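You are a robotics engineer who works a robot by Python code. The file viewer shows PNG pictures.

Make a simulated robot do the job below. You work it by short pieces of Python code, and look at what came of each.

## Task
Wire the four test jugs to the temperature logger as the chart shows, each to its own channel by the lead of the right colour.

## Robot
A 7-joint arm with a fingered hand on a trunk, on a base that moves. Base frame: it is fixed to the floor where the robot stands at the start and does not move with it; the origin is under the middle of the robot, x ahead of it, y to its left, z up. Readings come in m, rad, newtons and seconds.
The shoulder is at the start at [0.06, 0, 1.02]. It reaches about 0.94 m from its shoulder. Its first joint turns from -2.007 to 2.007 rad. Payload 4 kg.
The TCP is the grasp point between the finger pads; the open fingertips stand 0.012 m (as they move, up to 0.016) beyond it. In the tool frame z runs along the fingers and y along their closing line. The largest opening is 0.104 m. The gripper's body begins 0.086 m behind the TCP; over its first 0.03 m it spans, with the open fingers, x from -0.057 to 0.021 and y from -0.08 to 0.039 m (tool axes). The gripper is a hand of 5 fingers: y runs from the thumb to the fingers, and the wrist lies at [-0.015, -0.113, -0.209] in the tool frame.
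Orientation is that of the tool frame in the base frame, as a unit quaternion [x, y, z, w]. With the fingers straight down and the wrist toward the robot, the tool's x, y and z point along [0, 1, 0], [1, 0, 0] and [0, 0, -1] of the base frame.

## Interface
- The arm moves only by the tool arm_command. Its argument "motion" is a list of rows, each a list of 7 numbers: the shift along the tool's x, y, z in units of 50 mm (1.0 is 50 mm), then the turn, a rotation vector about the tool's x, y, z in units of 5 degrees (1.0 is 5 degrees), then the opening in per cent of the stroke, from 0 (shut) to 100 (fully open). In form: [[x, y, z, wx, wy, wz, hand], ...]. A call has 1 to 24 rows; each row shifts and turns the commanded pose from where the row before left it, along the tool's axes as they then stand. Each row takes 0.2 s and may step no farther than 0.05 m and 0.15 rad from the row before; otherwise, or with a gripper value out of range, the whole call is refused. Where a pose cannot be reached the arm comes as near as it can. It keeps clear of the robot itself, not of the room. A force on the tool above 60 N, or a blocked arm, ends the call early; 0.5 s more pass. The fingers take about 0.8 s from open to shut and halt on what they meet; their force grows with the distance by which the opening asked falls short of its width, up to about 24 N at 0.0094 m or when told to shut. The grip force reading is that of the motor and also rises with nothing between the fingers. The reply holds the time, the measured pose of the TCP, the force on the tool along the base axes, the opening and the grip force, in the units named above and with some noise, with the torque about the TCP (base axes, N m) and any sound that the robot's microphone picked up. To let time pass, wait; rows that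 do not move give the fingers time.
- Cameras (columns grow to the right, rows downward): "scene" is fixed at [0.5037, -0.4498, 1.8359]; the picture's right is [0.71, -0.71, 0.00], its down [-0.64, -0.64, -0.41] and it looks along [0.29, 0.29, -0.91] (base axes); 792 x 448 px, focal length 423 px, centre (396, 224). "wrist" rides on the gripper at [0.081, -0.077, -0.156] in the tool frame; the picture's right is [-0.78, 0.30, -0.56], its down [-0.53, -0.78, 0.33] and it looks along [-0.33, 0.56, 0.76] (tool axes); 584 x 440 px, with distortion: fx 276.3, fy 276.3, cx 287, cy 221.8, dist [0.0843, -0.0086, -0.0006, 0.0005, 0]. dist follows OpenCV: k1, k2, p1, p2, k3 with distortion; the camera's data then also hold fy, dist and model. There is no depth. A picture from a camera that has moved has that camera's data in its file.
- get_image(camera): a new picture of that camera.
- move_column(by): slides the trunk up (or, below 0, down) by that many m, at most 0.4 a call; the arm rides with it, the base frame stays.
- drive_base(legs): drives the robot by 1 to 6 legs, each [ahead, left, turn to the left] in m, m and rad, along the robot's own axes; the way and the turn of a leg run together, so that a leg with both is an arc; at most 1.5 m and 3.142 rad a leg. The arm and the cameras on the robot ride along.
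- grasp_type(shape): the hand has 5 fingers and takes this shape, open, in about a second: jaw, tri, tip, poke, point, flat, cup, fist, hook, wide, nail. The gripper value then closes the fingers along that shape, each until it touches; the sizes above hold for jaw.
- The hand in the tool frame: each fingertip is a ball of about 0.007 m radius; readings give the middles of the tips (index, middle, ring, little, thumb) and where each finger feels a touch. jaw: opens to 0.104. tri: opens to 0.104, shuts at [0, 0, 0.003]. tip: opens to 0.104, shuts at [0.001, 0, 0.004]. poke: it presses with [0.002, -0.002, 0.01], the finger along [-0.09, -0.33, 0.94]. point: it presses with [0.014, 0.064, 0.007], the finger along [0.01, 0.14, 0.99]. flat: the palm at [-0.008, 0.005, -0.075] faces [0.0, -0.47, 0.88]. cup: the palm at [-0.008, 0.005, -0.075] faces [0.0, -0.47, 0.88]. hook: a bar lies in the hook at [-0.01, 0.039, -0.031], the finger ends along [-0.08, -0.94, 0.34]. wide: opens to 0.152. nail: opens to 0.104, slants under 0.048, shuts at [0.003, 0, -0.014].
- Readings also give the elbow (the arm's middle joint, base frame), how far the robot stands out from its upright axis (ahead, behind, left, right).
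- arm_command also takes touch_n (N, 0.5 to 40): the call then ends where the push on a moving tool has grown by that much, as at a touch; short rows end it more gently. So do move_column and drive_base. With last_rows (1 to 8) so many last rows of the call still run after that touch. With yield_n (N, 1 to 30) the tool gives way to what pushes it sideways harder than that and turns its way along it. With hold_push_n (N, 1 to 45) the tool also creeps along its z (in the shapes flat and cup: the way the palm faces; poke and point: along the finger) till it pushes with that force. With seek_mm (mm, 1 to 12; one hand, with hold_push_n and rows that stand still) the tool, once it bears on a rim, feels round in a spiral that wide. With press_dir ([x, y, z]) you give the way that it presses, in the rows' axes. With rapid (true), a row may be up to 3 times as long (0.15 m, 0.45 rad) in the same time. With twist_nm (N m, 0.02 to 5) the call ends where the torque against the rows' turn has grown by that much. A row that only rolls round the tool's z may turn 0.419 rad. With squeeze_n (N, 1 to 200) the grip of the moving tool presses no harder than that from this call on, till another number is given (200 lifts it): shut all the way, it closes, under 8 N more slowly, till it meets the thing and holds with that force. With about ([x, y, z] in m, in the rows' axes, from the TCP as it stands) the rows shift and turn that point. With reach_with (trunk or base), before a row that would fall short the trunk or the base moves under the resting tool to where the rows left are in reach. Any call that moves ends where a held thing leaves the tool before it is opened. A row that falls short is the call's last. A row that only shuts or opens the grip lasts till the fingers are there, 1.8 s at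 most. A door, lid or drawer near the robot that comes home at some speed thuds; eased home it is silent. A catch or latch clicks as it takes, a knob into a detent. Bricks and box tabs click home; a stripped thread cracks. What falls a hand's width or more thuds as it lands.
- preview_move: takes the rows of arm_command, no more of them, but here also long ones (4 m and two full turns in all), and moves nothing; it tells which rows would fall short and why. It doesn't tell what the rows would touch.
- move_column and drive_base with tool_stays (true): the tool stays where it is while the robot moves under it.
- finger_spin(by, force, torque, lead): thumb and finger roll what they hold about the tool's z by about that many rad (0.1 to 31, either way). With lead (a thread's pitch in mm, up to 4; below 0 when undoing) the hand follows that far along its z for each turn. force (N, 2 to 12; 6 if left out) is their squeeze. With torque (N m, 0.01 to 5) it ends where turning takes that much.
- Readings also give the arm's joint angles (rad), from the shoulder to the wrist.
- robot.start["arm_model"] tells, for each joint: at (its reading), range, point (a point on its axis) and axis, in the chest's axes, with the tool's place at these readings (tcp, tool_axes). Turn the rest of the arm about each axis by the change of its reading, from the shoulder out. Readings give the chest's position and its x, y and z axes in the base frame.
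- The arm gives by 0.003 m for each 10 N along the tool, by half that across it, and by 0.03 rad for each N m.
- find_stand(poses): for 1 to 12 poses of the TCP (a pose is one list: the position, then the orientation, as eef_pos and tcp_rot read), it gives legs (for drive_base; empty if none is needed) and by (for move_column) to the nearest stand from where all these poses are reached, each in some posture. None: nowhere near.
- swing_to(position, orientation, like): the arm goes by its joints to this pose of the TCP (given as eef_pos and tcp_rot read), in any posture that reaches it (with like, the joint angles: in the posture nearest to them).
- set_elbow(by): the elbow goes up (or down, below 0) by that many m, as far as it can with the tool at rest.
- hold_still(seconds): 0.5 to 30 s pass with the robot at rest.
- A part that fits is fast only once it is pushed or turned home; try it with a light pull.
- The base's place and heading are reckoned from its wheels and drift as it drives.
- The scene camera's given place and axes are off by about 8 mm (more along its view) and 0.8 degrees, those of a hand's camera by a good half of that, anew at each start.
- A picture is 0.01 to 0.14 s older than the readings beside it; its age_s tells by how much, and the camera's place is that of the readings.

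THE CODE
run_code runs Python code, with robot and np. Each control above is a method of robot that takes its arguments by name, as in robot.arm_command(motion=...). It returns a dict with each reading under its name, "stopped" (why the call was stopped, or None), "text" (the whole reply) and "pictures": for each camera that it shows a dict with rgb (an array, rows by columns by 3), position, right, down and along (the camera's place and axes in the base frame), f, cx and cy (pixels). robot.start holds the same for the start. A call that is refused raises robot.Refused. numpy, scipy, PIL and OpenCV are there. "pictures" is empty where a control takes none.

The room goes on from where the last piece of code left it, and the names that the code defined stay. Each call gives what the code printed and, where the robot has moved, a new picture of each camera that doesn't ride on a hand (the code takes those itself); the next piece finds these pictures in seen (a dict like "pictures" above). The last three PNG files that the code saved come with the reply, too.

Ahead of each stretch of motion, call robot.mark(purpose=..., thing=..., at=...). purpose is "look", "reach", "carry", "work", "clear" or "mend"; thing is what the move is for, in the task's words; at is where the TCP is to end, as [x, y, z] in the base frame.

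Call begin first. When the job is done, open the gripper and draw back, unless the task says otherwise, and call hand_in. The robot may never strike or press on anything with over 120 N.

Request:
begin()

```text
The code runs in /workdir/runs/start0.
clock: 0.0
eef_pos: [0.4096, -0.2829, 1.04]
tcp_rot: [0.707, 0.707, 0.0, 0.0]
contact_force: [0.0, -0.9, -0.3]
torque: [0.03, -0.01, -0.01]
finger_gap: 0.1038
grip_force: 0.0
shape: jaw
fingertips: [[0.0053, 0.0587, 0.0031], [-0.0116, 0.0592, 0.0039], [-0.0282, 0.059, -0.0001], [-0.0431, 0.0574, -0.0198], [0.0002, -0.0587, 0.0022]]
joint angles: [0.859, 0.145, -0.051, 1.765, 0.654, 0.911, -1.234]
elbow: [0.0929, -0.0363, 1.3663]
trunk travel left (down, up): [-0.6, 0.39]
robot x, y, heading: [0.0022, 0.0004, 0.002]
stands out: [0.485, 0.276, 0.276, 0.354]
chest position: [0.0006, -0.0003, 1.0194]
chest axes: [[1.0, 0.0, -0.0007], [0.0, 1.0, 0.0001], [0.0007, -0.0001, 1.0]]
at 0 s; pictures: scene
```

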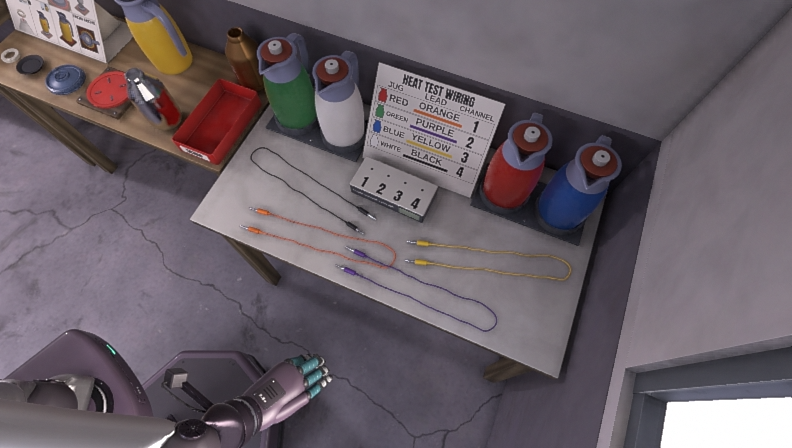

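```python
import numpy as np, cv2, json
from PIL import Image
print({k:v for k,v in robot.start.items() if k not in ('pictures','text')})
for k,p in robot.start['pictures'].items():
    print(k,{a:b for a,b in p.items() if a!='rgb'})
sc=robot.start['pictures']['scene']
im=sc['rgb']
def crop(im,x0,y0,x1,y1,s,name):
    c=cv2.resize(np.ascontiguousarray(im[y0:y1,x0:x1]),None,fx=s,fy=s,interpolation=cv2.INTER_CUBIC)
    Image.fromarray(c).save(name)
crop(im,230,20,640,250,4,'a.png')
crop(im,220,130,600,350,4,'b.png')
w=robot.get_image(camera='wrist')
print(w.keys())
wp=w['pictures']['wrist']
print({a:b for a,b in wp.items() if a!='rgb'})
Image.fromarray(wp['rgb']).save('c.png')
```

```text
{'stopped': None, 'clock': 0.0, 'eef_pos': [0.4096, -0.2829, 1.04], 'tcp_rot': [0.707, 0.707, 0.0, 0.0], 'contact_force': [0.0, -0.9, -0.3], 'torque': [0.03, -0.01, -0.01], 'finger_gap': 0.1038, 'grip_force': 0.0, 'shape': 'jaw', 'fingertips': [[0.0053, 0.0587, 0.0031], [-0.0116, 0.0592, 0.0039], [-0.0282, 0.059, -0.0001], [-0.0431, 0.0574, -0.0198], [0.0002, -0.0587, 0.0022]], 'joint angles': [0.859, 0.145, -0.051, 1.765, 0.654, 0.911, -1.234], 'elbow': [0.0929, -0.0363, 1.3663], 'trunk travel left (down, up)': [-0.6, 0.39], 'robot x, y, heading': [0.0022, 0.0004, 0.002], 'stands out': [0.485, 0.276, 0.276, 0.354], 'chest position': [0.0006, -0.0003, 1.0194], 'chest axes': [[1.0, 0.0, -0.0007], [0.0, 1.0, 0.0001], [0.0007, -0.0001, 1.0]], 'arm_model': {'at': [0.8594, 0.14504, -0.05009, 1.76523, 0.65432, 0.91071, -1.23412], 'range': [[-1.95477, 1.95477], [-0.31416, 2.70526], [-2.56563, 2.56563], [0.03491, 2.6529], [-2.86234, 2.86234], [-2.00713, 2.00713], [-3.00197, 3.00197]], 'point': [[0.0594, 0.0001, -0.0998], [0.0593, 0.0001, 0.0002], [0.0691, -0.0113, 0.1041], [0.0921, -0.0381, 0.3465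], [0.1568, -0.1216, 0.3093], [0.2943, -0.299, 0.2302], [0.3365, -0.299, 0.1744]], 'axis': [[0.0007, -0.0001, -1.0], [0.7575, 0.6528, 0.0004], [0.0936, -0.1093, 0.9896], [0.7889, 0.6145, -0.0068], [0.5778, -0.7455, -0.3322], [0.7533, 0.3304, 0.5687], [0.6025, 0.0001, -0.7981]], 'slides': [False, False, False, False, False, False, False], 'tcp': [0.408, -0.284, 0.0211], 'tool_axes': [[-0.0001, 1.0, 0.0], [1.0, 0.0001, 0.0009], [0.0009, 0.0, -1.0]]}}
scene {'position': array([ 0.5037, -0.4498,  1.8359]), 'right': array([ 0.7058, -0.7084,  0.    ]), 'down': array([-0.6446, -0.6422, -0.4149]), 'along': array([ 0.2939,  0.2928, -0.9099]), 'f': 423.3, 'cx': 396.0, 'cy': 224.0, 'age_s': 0.137}
wrist {'position': array([ 0.3334, -0.2027,  1.1963]), 'right': array([ 0.2973, -0.777 ,  0.5549]), 'down': array([-0.7763, -0.535 , -0.3332]), 'along': array([ 0.5558, -0.3317, -0.7623]), 'f': 276.3, 'cx': 287.0, 'cy': 221.8, 'fy': 276.3, 'dist': array([ 0.0843, -0.0086, -0.0006,  0.0005,  0.    ]), 'model': 'radial', 'age_s': 0.115}
dict_keys(['stopped', 'text', 'taken', 'pictures'])
{'position': array([ 0.3334, -0.2027,  1.1963]), 'right': array([ 0.2973, -0.777 ,  0.5549]), 'down': array([-0.7763, -0.535 , -0.3332]), 'along': array([ 0.5558, -0.3317, -0.7623]), 'f': 276.3, 'cx': 287.0, 'cy': 221.8, 'fy': 276.3, 'dist': array([ 0.0843, -0.0086, -0.0006,  0.0005,  0.    ]), 'model': 'radial', 'age_s': 0.115}
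at 0 s; pictures: a.png, b.png, c.png
```

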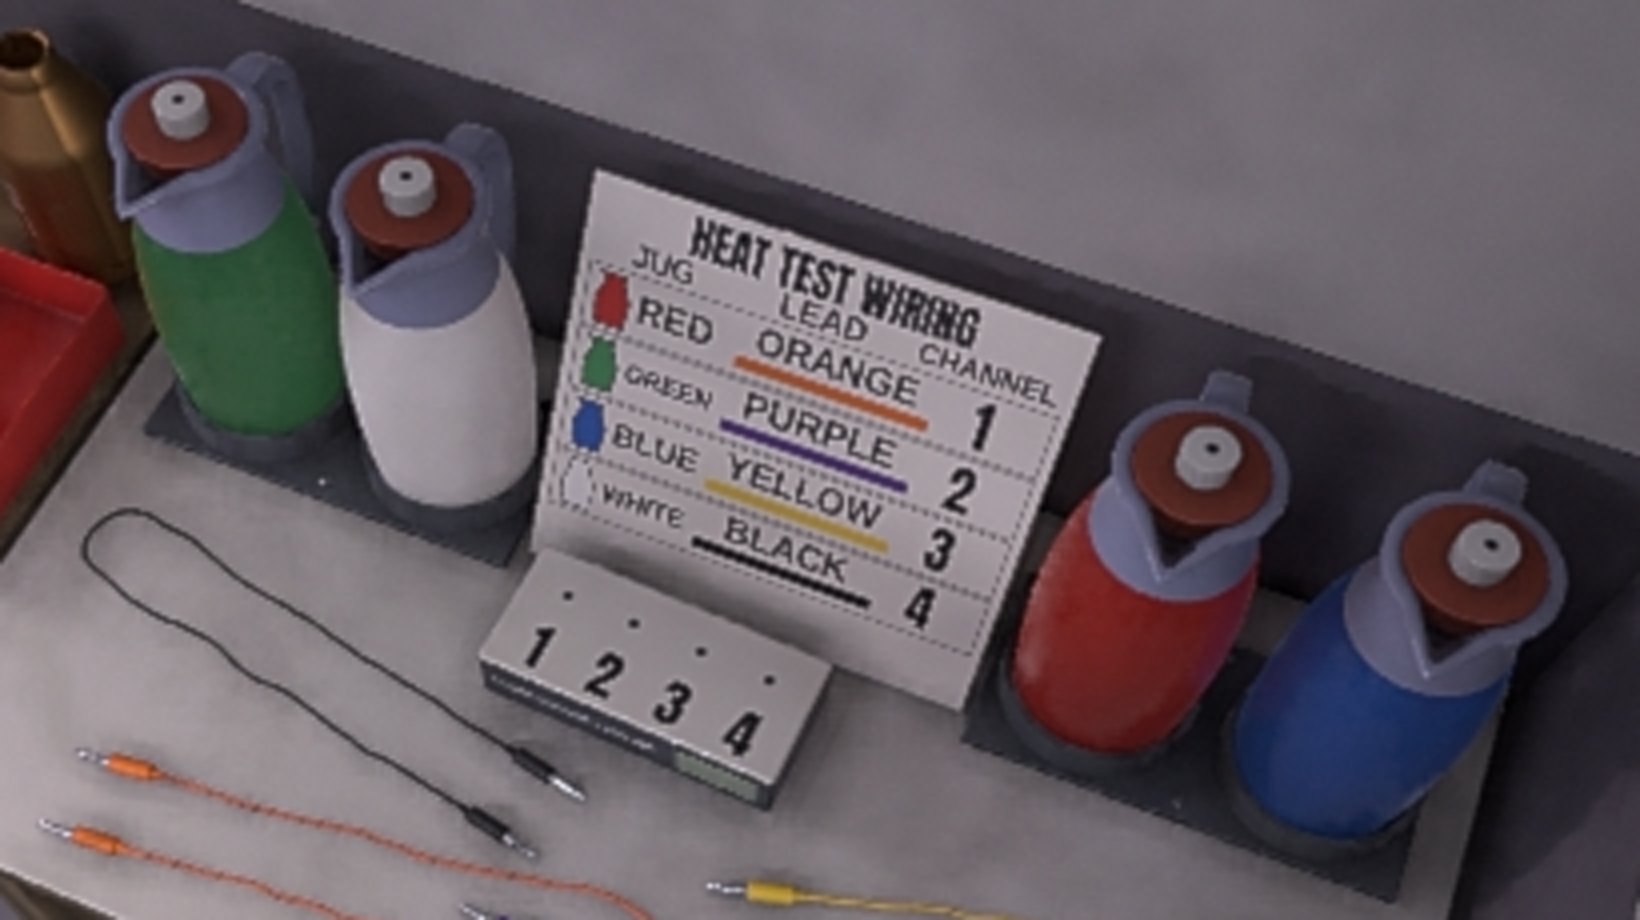

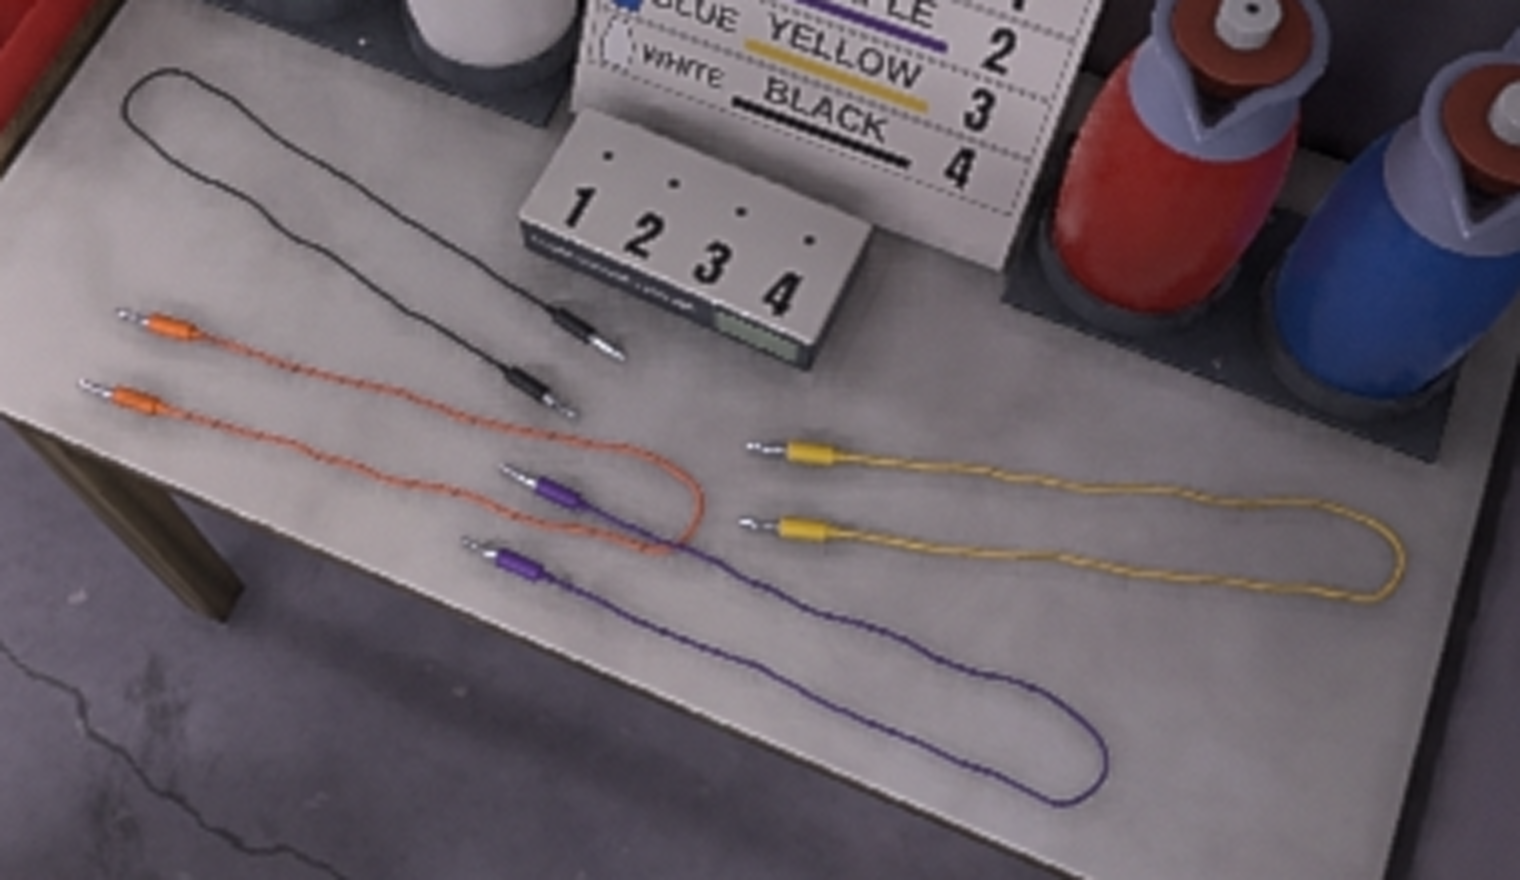

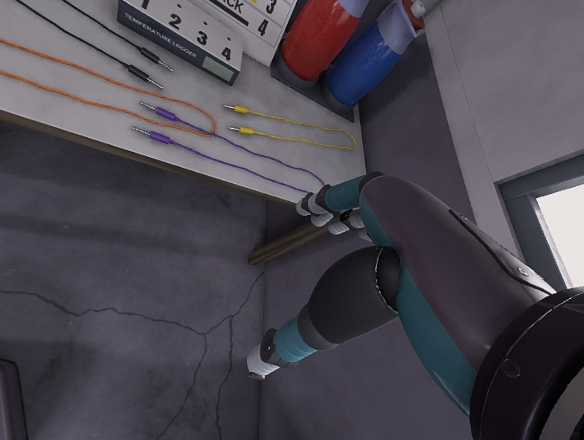

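```python
from scipy.spatial.transform import Rotation as Rot
def ray(p,u,v):
    if 'dist' in p:
        K=np.array([[p['f'],0,p['cx']],[0,p.get('fy',p['f']),p['cy']],[0,0,1.]])
        x,y=cv2.undistortPoints(np.array([[[u,v]]],float),K,np.array(p['dist'],float))[0,0]
    else:
        x,y=(u-p['cx'])/p['f'],(v-p['cy'])/p['f']
    d=x*np.array(p['right'])+y*np.array(p['down'])+np.array(p['along'])
    return np.array(p['position']),d/np.linalg.norm(d)
def proj(p,X):
    d=np.array(X)-p['position']
    c=np.array([d@p['right'],d@p['down'],d@p['along']])
    x,y=c[0]/c[2],c[1]/c[2]
    if 'dist' in p:
        k1,k2,p1,p2,k3=p['dist']; r2=x*x+y*y
        s=1+k1*r2+k2*r2*r2+k3*r2**3
        x,y=x*s+2*p1*x*y+p2*(r2+2*x*x), y*s+p1*(r2+2*y*y)+2*p2*x*y
    return np.array([p['f']*x+p['cx'],p.get('fy',p['f'])*y+p['cy']])
def onz(p,u,v,z):
    o,d=ray(p,u,v); return o+d*(z-o[2])/d[2]
def tri(rays):
    A=np.zeros((3,3));b=np.zeros(3)
    for o,d in rays:
        M=np.eye(3)-np.outer(d,d);A+=M;b+=M@o
    X=np.linalg.solve(A,b)
    return X,[np.linalg.norm(np.cross(X-o,d)) for o,d in rays]
np.set_printoptions(precision=4,suppress=True)
w0=wp
# average several pictures to lower the grain
def avg(cam,n=8):
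    ps=[robot.get_image(camera=cam)['pictures'][cam] for i in range(n)]
    p=dict(ps[-1]); p['rgb']=np.clip(np.mean([q['rgb'].astype(float) for q in ps],0)+.5,0,255).astype(np.uint8)
    for k in ('position','right','down','along'): p[k]=np.mean([q[k] for q in ps],0)
    return p
w0=avg('wrist'); s0=avg('scene')
crop(w0['rgb'],100,0,440,200,5,'a.png')
crop(s0['rgb'],325,150,465,290,10,'b.png')
print(robot.get_image(camera='wrist')['text'])
```

```text
taken
at 0 s; pictures: a.png, b.png
```

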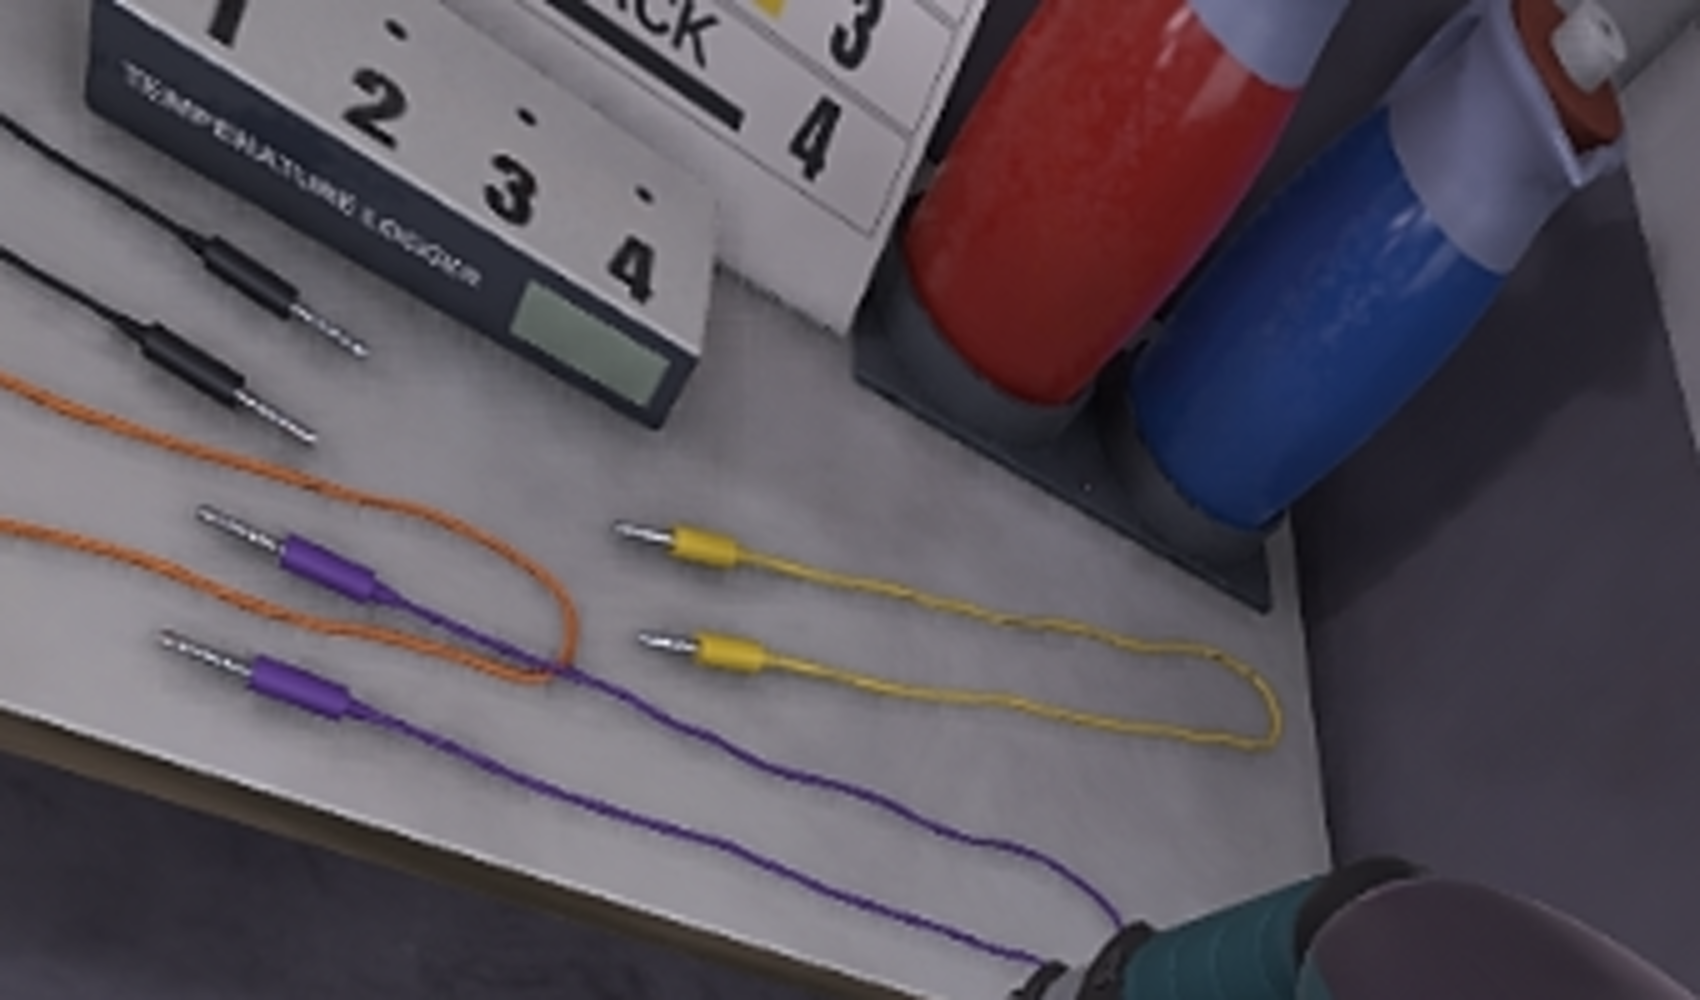

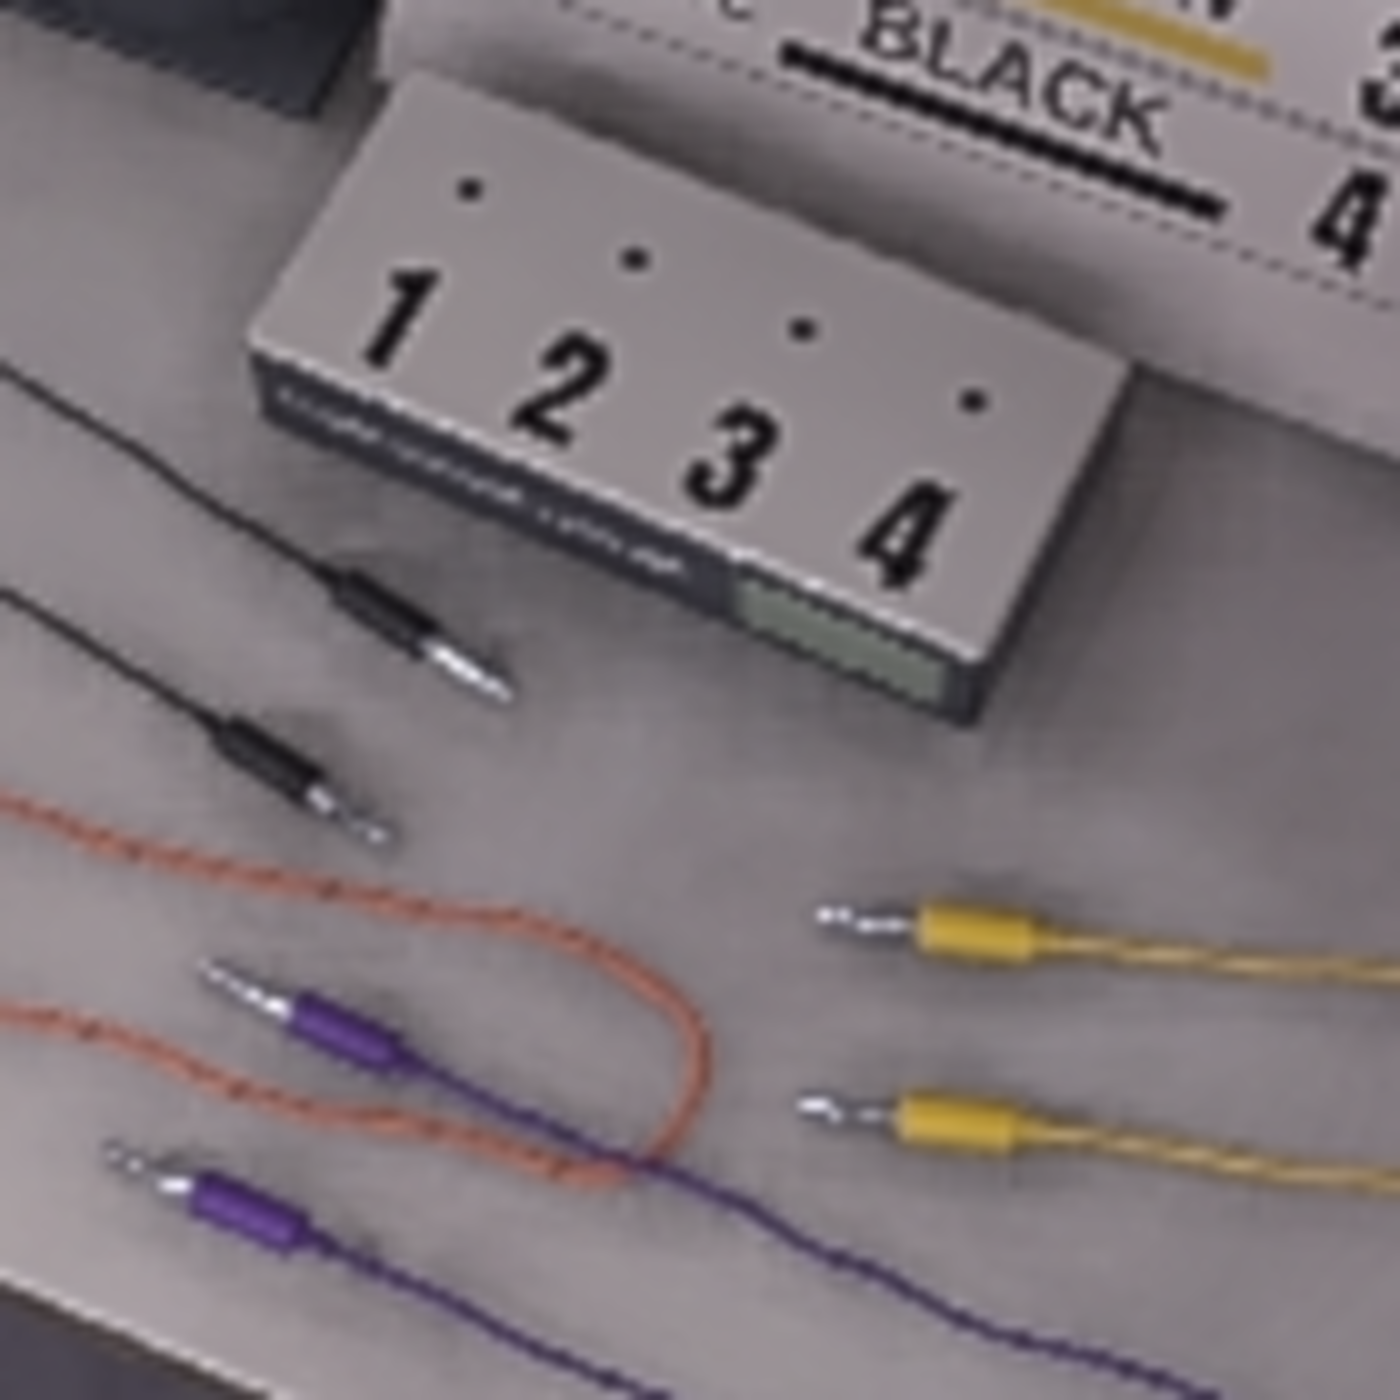

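```python
def cp(x,y,x0,y0,s): return (x0+(x+.5)/s-.5, y0+(y+.5)/s-.5)
W=lambda x,y: cp(x,y,100,0,5); S=lambda x,y: cp(x,y,325,150,10)
pairs={'h2':((397,29),(635,259)),'h3':((527,116),(802,329)),'h4':((644,194),(973,401)),
'bl1':((250,278),(383,612)),'bl2':((193,366),(268,760)),'pu1':((329,568),(345,1036)),'pu2':((300,688),(248,1212)),
'ye1':((705,547),(977,933)),'ye2':((731,652),(958,1123)),'cross':((560,672),(640,1163)),'corner':((698,355),(980,660)),'cornerb':((657,428),(972,725))}
for k,(a,b) in pairs.items():
    print(k,*tri([ray(w0,*W(*a)),ray(s0,*S(*b))]))
crop(s0['rgb'],240,20,380,160,10,'a.png')
crop(s0['rgb'],480,100,630,250,9,'b.png')
```

```text
h2 [0.9416 0.0134 0.7694] [np.float64(0.005946442479166937), np.float64(0.0059464424791669124)]
h3 [ 0.959  -0.0371  0.7692] [np.float64(0.005658138235122588), np.float64(0.0056581382351226905)]
h4 [ 0.9767 -0.0878  0.7685] [np.float64(0.00519250054643838), np.float64(0.00519250054643834)]
bl1 [0.824  0.0004 0.7237] [np.float64(0.006085079590723688), np.float64(0.006085079590723737)]
bl2 [ 0.768  -0.0103  0.7241] [np.float64(0.005497263360527325), np.float64(0.005497263360527355)]
pu1 [ 0.7247 -0.0877  0.7276] [np.float64(0.0042888262524614805), np.float64(0.004288826252461495)]
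pu2 [ 0.6705 -0.1069  0.7284] [np.float64(0.004508799937008848), np.float64(0.004508799937008854)]
ye1 [ 0.8718 -0.1908  0.725 ] [np.float64(0.004596650212131396), np.float64(0.004596650212131488)]
ye2 [ 0.8265 -0.2256  0.7262] [np.float64(0.003974542419023355), np.float64(0.003974542419023307)]
cross [ 0.7567 -0.1719  0.7239] [np.float64(0.004837977001275395), np.float64(0.004837977001275335)]
corner [ 0.9187 -0.1447  0.7665] [np.float64(0.0045170396159989685), np.float64(0.004517039615998885)]
cornerb [ 0.9199 -0.144   0.7201] [np.float64(0.004651616375599842), np.float64(0.004651616375599799)]
at 0 s; pictures: a.png, b.png
```

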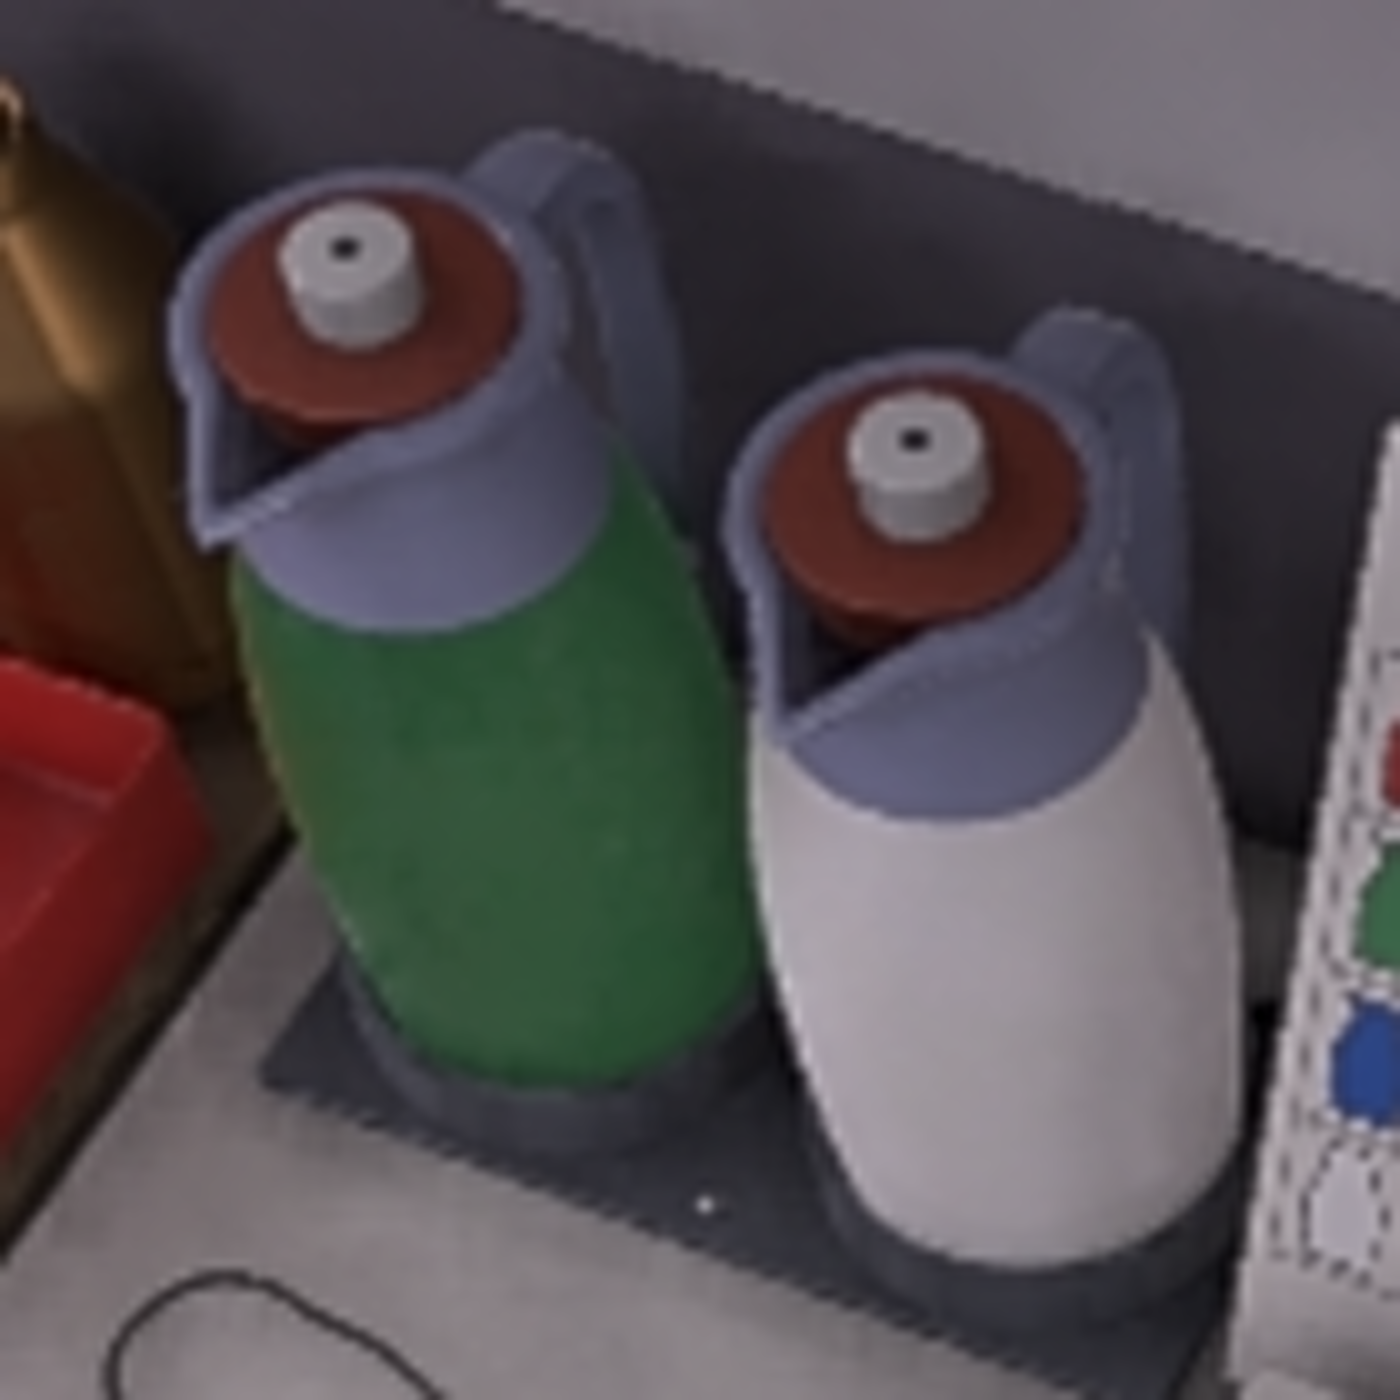

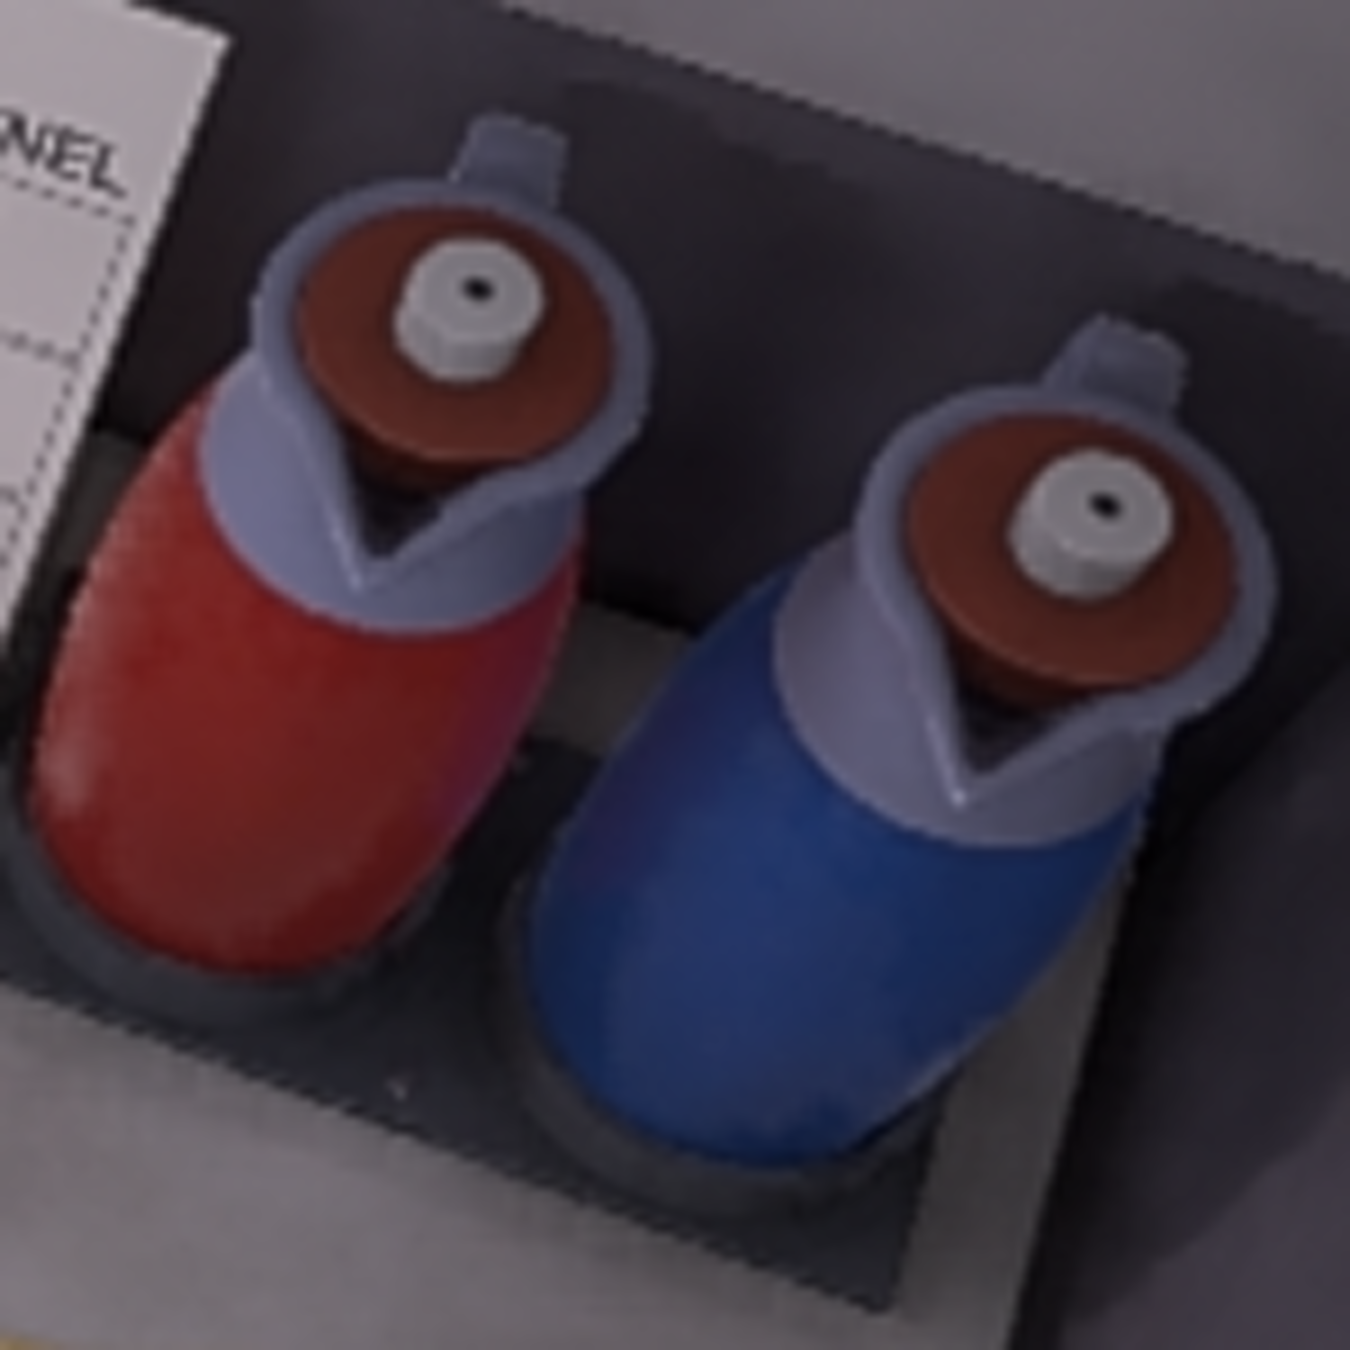

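```python
print('blue knob',tri([ray(w0,*W(1605,30)),ray(s0,*cp(1104,503,480,100,9))]))
print('blue spout',tri([ray(w0,*W(1580,185)),ray(s0,*cp(960,805,480,100,9))]))
print('dot',tri([ray(w0,*W(1087,487)),ray(s0,*cp(398,1088,480,100,9))]))
print('chart corner',tri([ray(w0,*W(845,335)),ray(s0,*cp(963,712,230,20,4))]))
jp={'green':cp(345,247,240,20,10),'white':cp(914,439,240,20,10),'red':cp(477,289,480,100,9),'blue':cp(1104,503,480,100,9)}
for k,v in jp.items(): print(k,onz(s0,*v,1.02))
for k,v in {'tl':(191,218),'tr':(558,378),'wallcorner':(608,196)}.items(): print(k,onz(s0,*v,0.72))
for z in (0.95,1.0,1.03): print('chart top',onz(s0,*cp(598,170,230,20,4),z),onz(s0,*cp(1103,336,230,20,4),z))
print('chart bottom',onz(s0,*cp(532,550,230,20,4),.72),onz(s0,*cp(963,712,230,20,4),.72))
def ortho(p,z,x0,x1,y0,y1,res,name=None):
    xs=np.arange(x1,x0,-res); ys=np.arange(y1,y0,-res)
    X,Y=np.meshgrid(xs,ys,indexing='ij')
    d=np.stack([X,Y,np.full_like(X,z)],-1)-p['position']
    cz=d@p['along']; x=d@p['right']/cz; y=d@p['down']/cz
    if 'dist' in p:
        k1,k2,p1,p2,k3=p['dist']; r2=x*x+y*y
        s=1+k1*r2+k2*r2*r2
        bad=(r2>3)|(cz<0)
        x,y=x*s+2*p1*x*y+p2*(r2+2*x*x), y*s+p1*(r2+2*y*y)+2*p2*x*y
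        x[bad]=-10
    out=cv2.remap(p['rgb'],(p['f']*x+p['cx']).astype(np.float32),(p['f']*y+p['cy']).astype(np.float32),cv2.INTER_CUBIC)
    return out
o=ortho(s0,0.724,0.3,1.35,-0.8,0.7,0.001)
for x in np.arange(0.3,1.35,0.1):
    r=int((1.35-x)*1000); cv2.line(o,(0,r),(1499,r),(0,255,255),1); cv2.putText(o,'%.1f'%x,(2,r-2),0,.5,(0,255,255))
for y in np.arange(-0.8,0.7,0.1):
    c=int((0.7-y)*1000); cv2.line(o,(c,0),(c,1049),(0,255,255),1); cv2.putText(o,'%.1f'%y,(c+2,12),0,.5,(0,255,255))
Image.fromarray(o).save('a.png')
```

```text
blue knob (array([ 1.2269, -0.4038,  1.0118]), [np.float64(0.0048378670798251335), np.float64(0.00483786707982504)])
blue spout (array([ 1.143 , -0.4272,  0.9903]), [np.float64(0.004397968526585642), np.float64(0.0043979685265855386)])
dot (array([ 1.1306, -0.3502,  0.7232]), [np.float64(0.004225044802052099), np.float64(0.0042250448020521155)])
chart corner (array([ 1.0812, -0.1902,  0.7188]), [np.float64(0.003603033062160821), np.float64(0.003603033062161086)])
green [0.9088 0.406  1.02  ]
white [0.9698 0.2498 1.02  ]
red [ 1.1631 -0.2463  1.02  ]
blue [ 1.2222 -0.3998  1.02  ]
tl [0.4558 0.3463 0.72  ]
tr [ 0.8503 -0.6727  0.72  ]
wallcorner [ 1.3763 -0.4745  0.72  ]
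chart top [1.1078 0.2184 0.95  ] [ 1.2416 -0.1227  0.95  ]
chart top [1.0737 0.1807 1.    ] [ 1.1999 -0.1412  1.    ]
chart top [1.0532 0.1581 1.03  ] [ 1.1749 -0.1523  1.03  ]
chart bottom [0.9532 0.1451 0.72  ] [ 1.0819 -0.1868  0.72  ]
at 0 s; pictures: a.png
```

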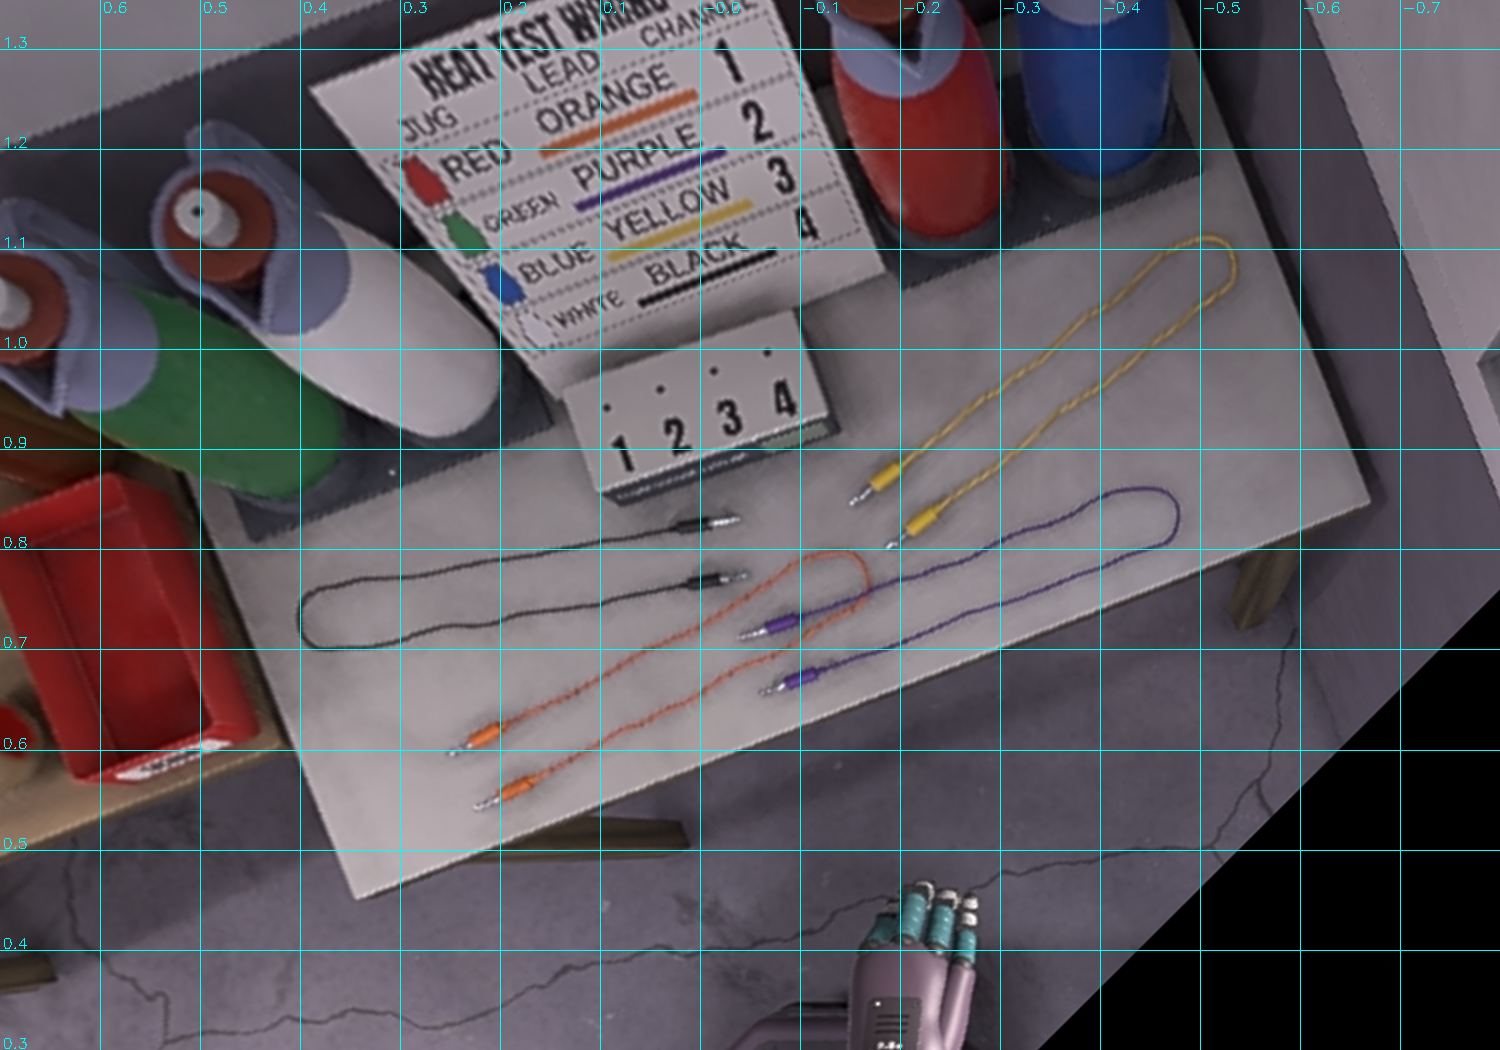

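```python
th=np.radians(21.2)
U=np.array([np.cos(th),np.sin(th),0]);V=np.array([-np.sin(th),np.cos(th),0]);Z=np.array([0,0,1.])
T2B=np.stack([U,V,Z],1)
def tb(u,v,z): return T2B@np.array([u,v,z])
def bt(X): return T2B.T@np.array(X)
robot.mark(purpose='reach',thing='plug of the first lead',at=[0.4096,-0.2829,1.04])
r=robot.grasp_type(shape='tip')
print(r['text'])
w=avg('wrist',4); s=avg('scene',6)
crop(w['rgb'],200,120,584,440,4,'a.png')
crop(s['rgb'],140,330,350,448,7,'b.png')
```

```text
clock: 0.9
eef_pos: [0.4095, -0.2825, 1.0397]
tcp_rot: [0.707, 0.707, -0.001, 0.0]
contact_force: [0.5, 0.5, 0.6]
torque: [0.05, 0.02, 0.02]
finger_gap: 0.1032
grip_force: 0.2
shape: tip
fingertips: [[0.001, 0.0578, 0.0031], [-0.0089, -0.0026, -0.0428], [-0.0261, -0.0078, -0.0492], [-0.0366, -0.0086, -0.0549], [0.0002, -0.0587, 0.0022]]
joint angles: [0.859, 0.145, -0.051, 1.766, 0.654, 0.909, -1.234]
elbow: [0.0929, -0.0363, 1.3663]
trunk travel left (down, up): [-0.6, 0.39]
robot x, y, heading: [0.0022, 0.0004, 0.002]
stands out: [0.476, 0.276, 0.276, 0.354]
chest position: [0.0006, -0.0003, 1.0194]
chest axes: [[1.0, 0.0, -0.0007], [0.0, 1.0, 0.0001], [0.0007, -0.0001, 1.0]]
at 1 s; pictures: scene, a.png, b.png
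```

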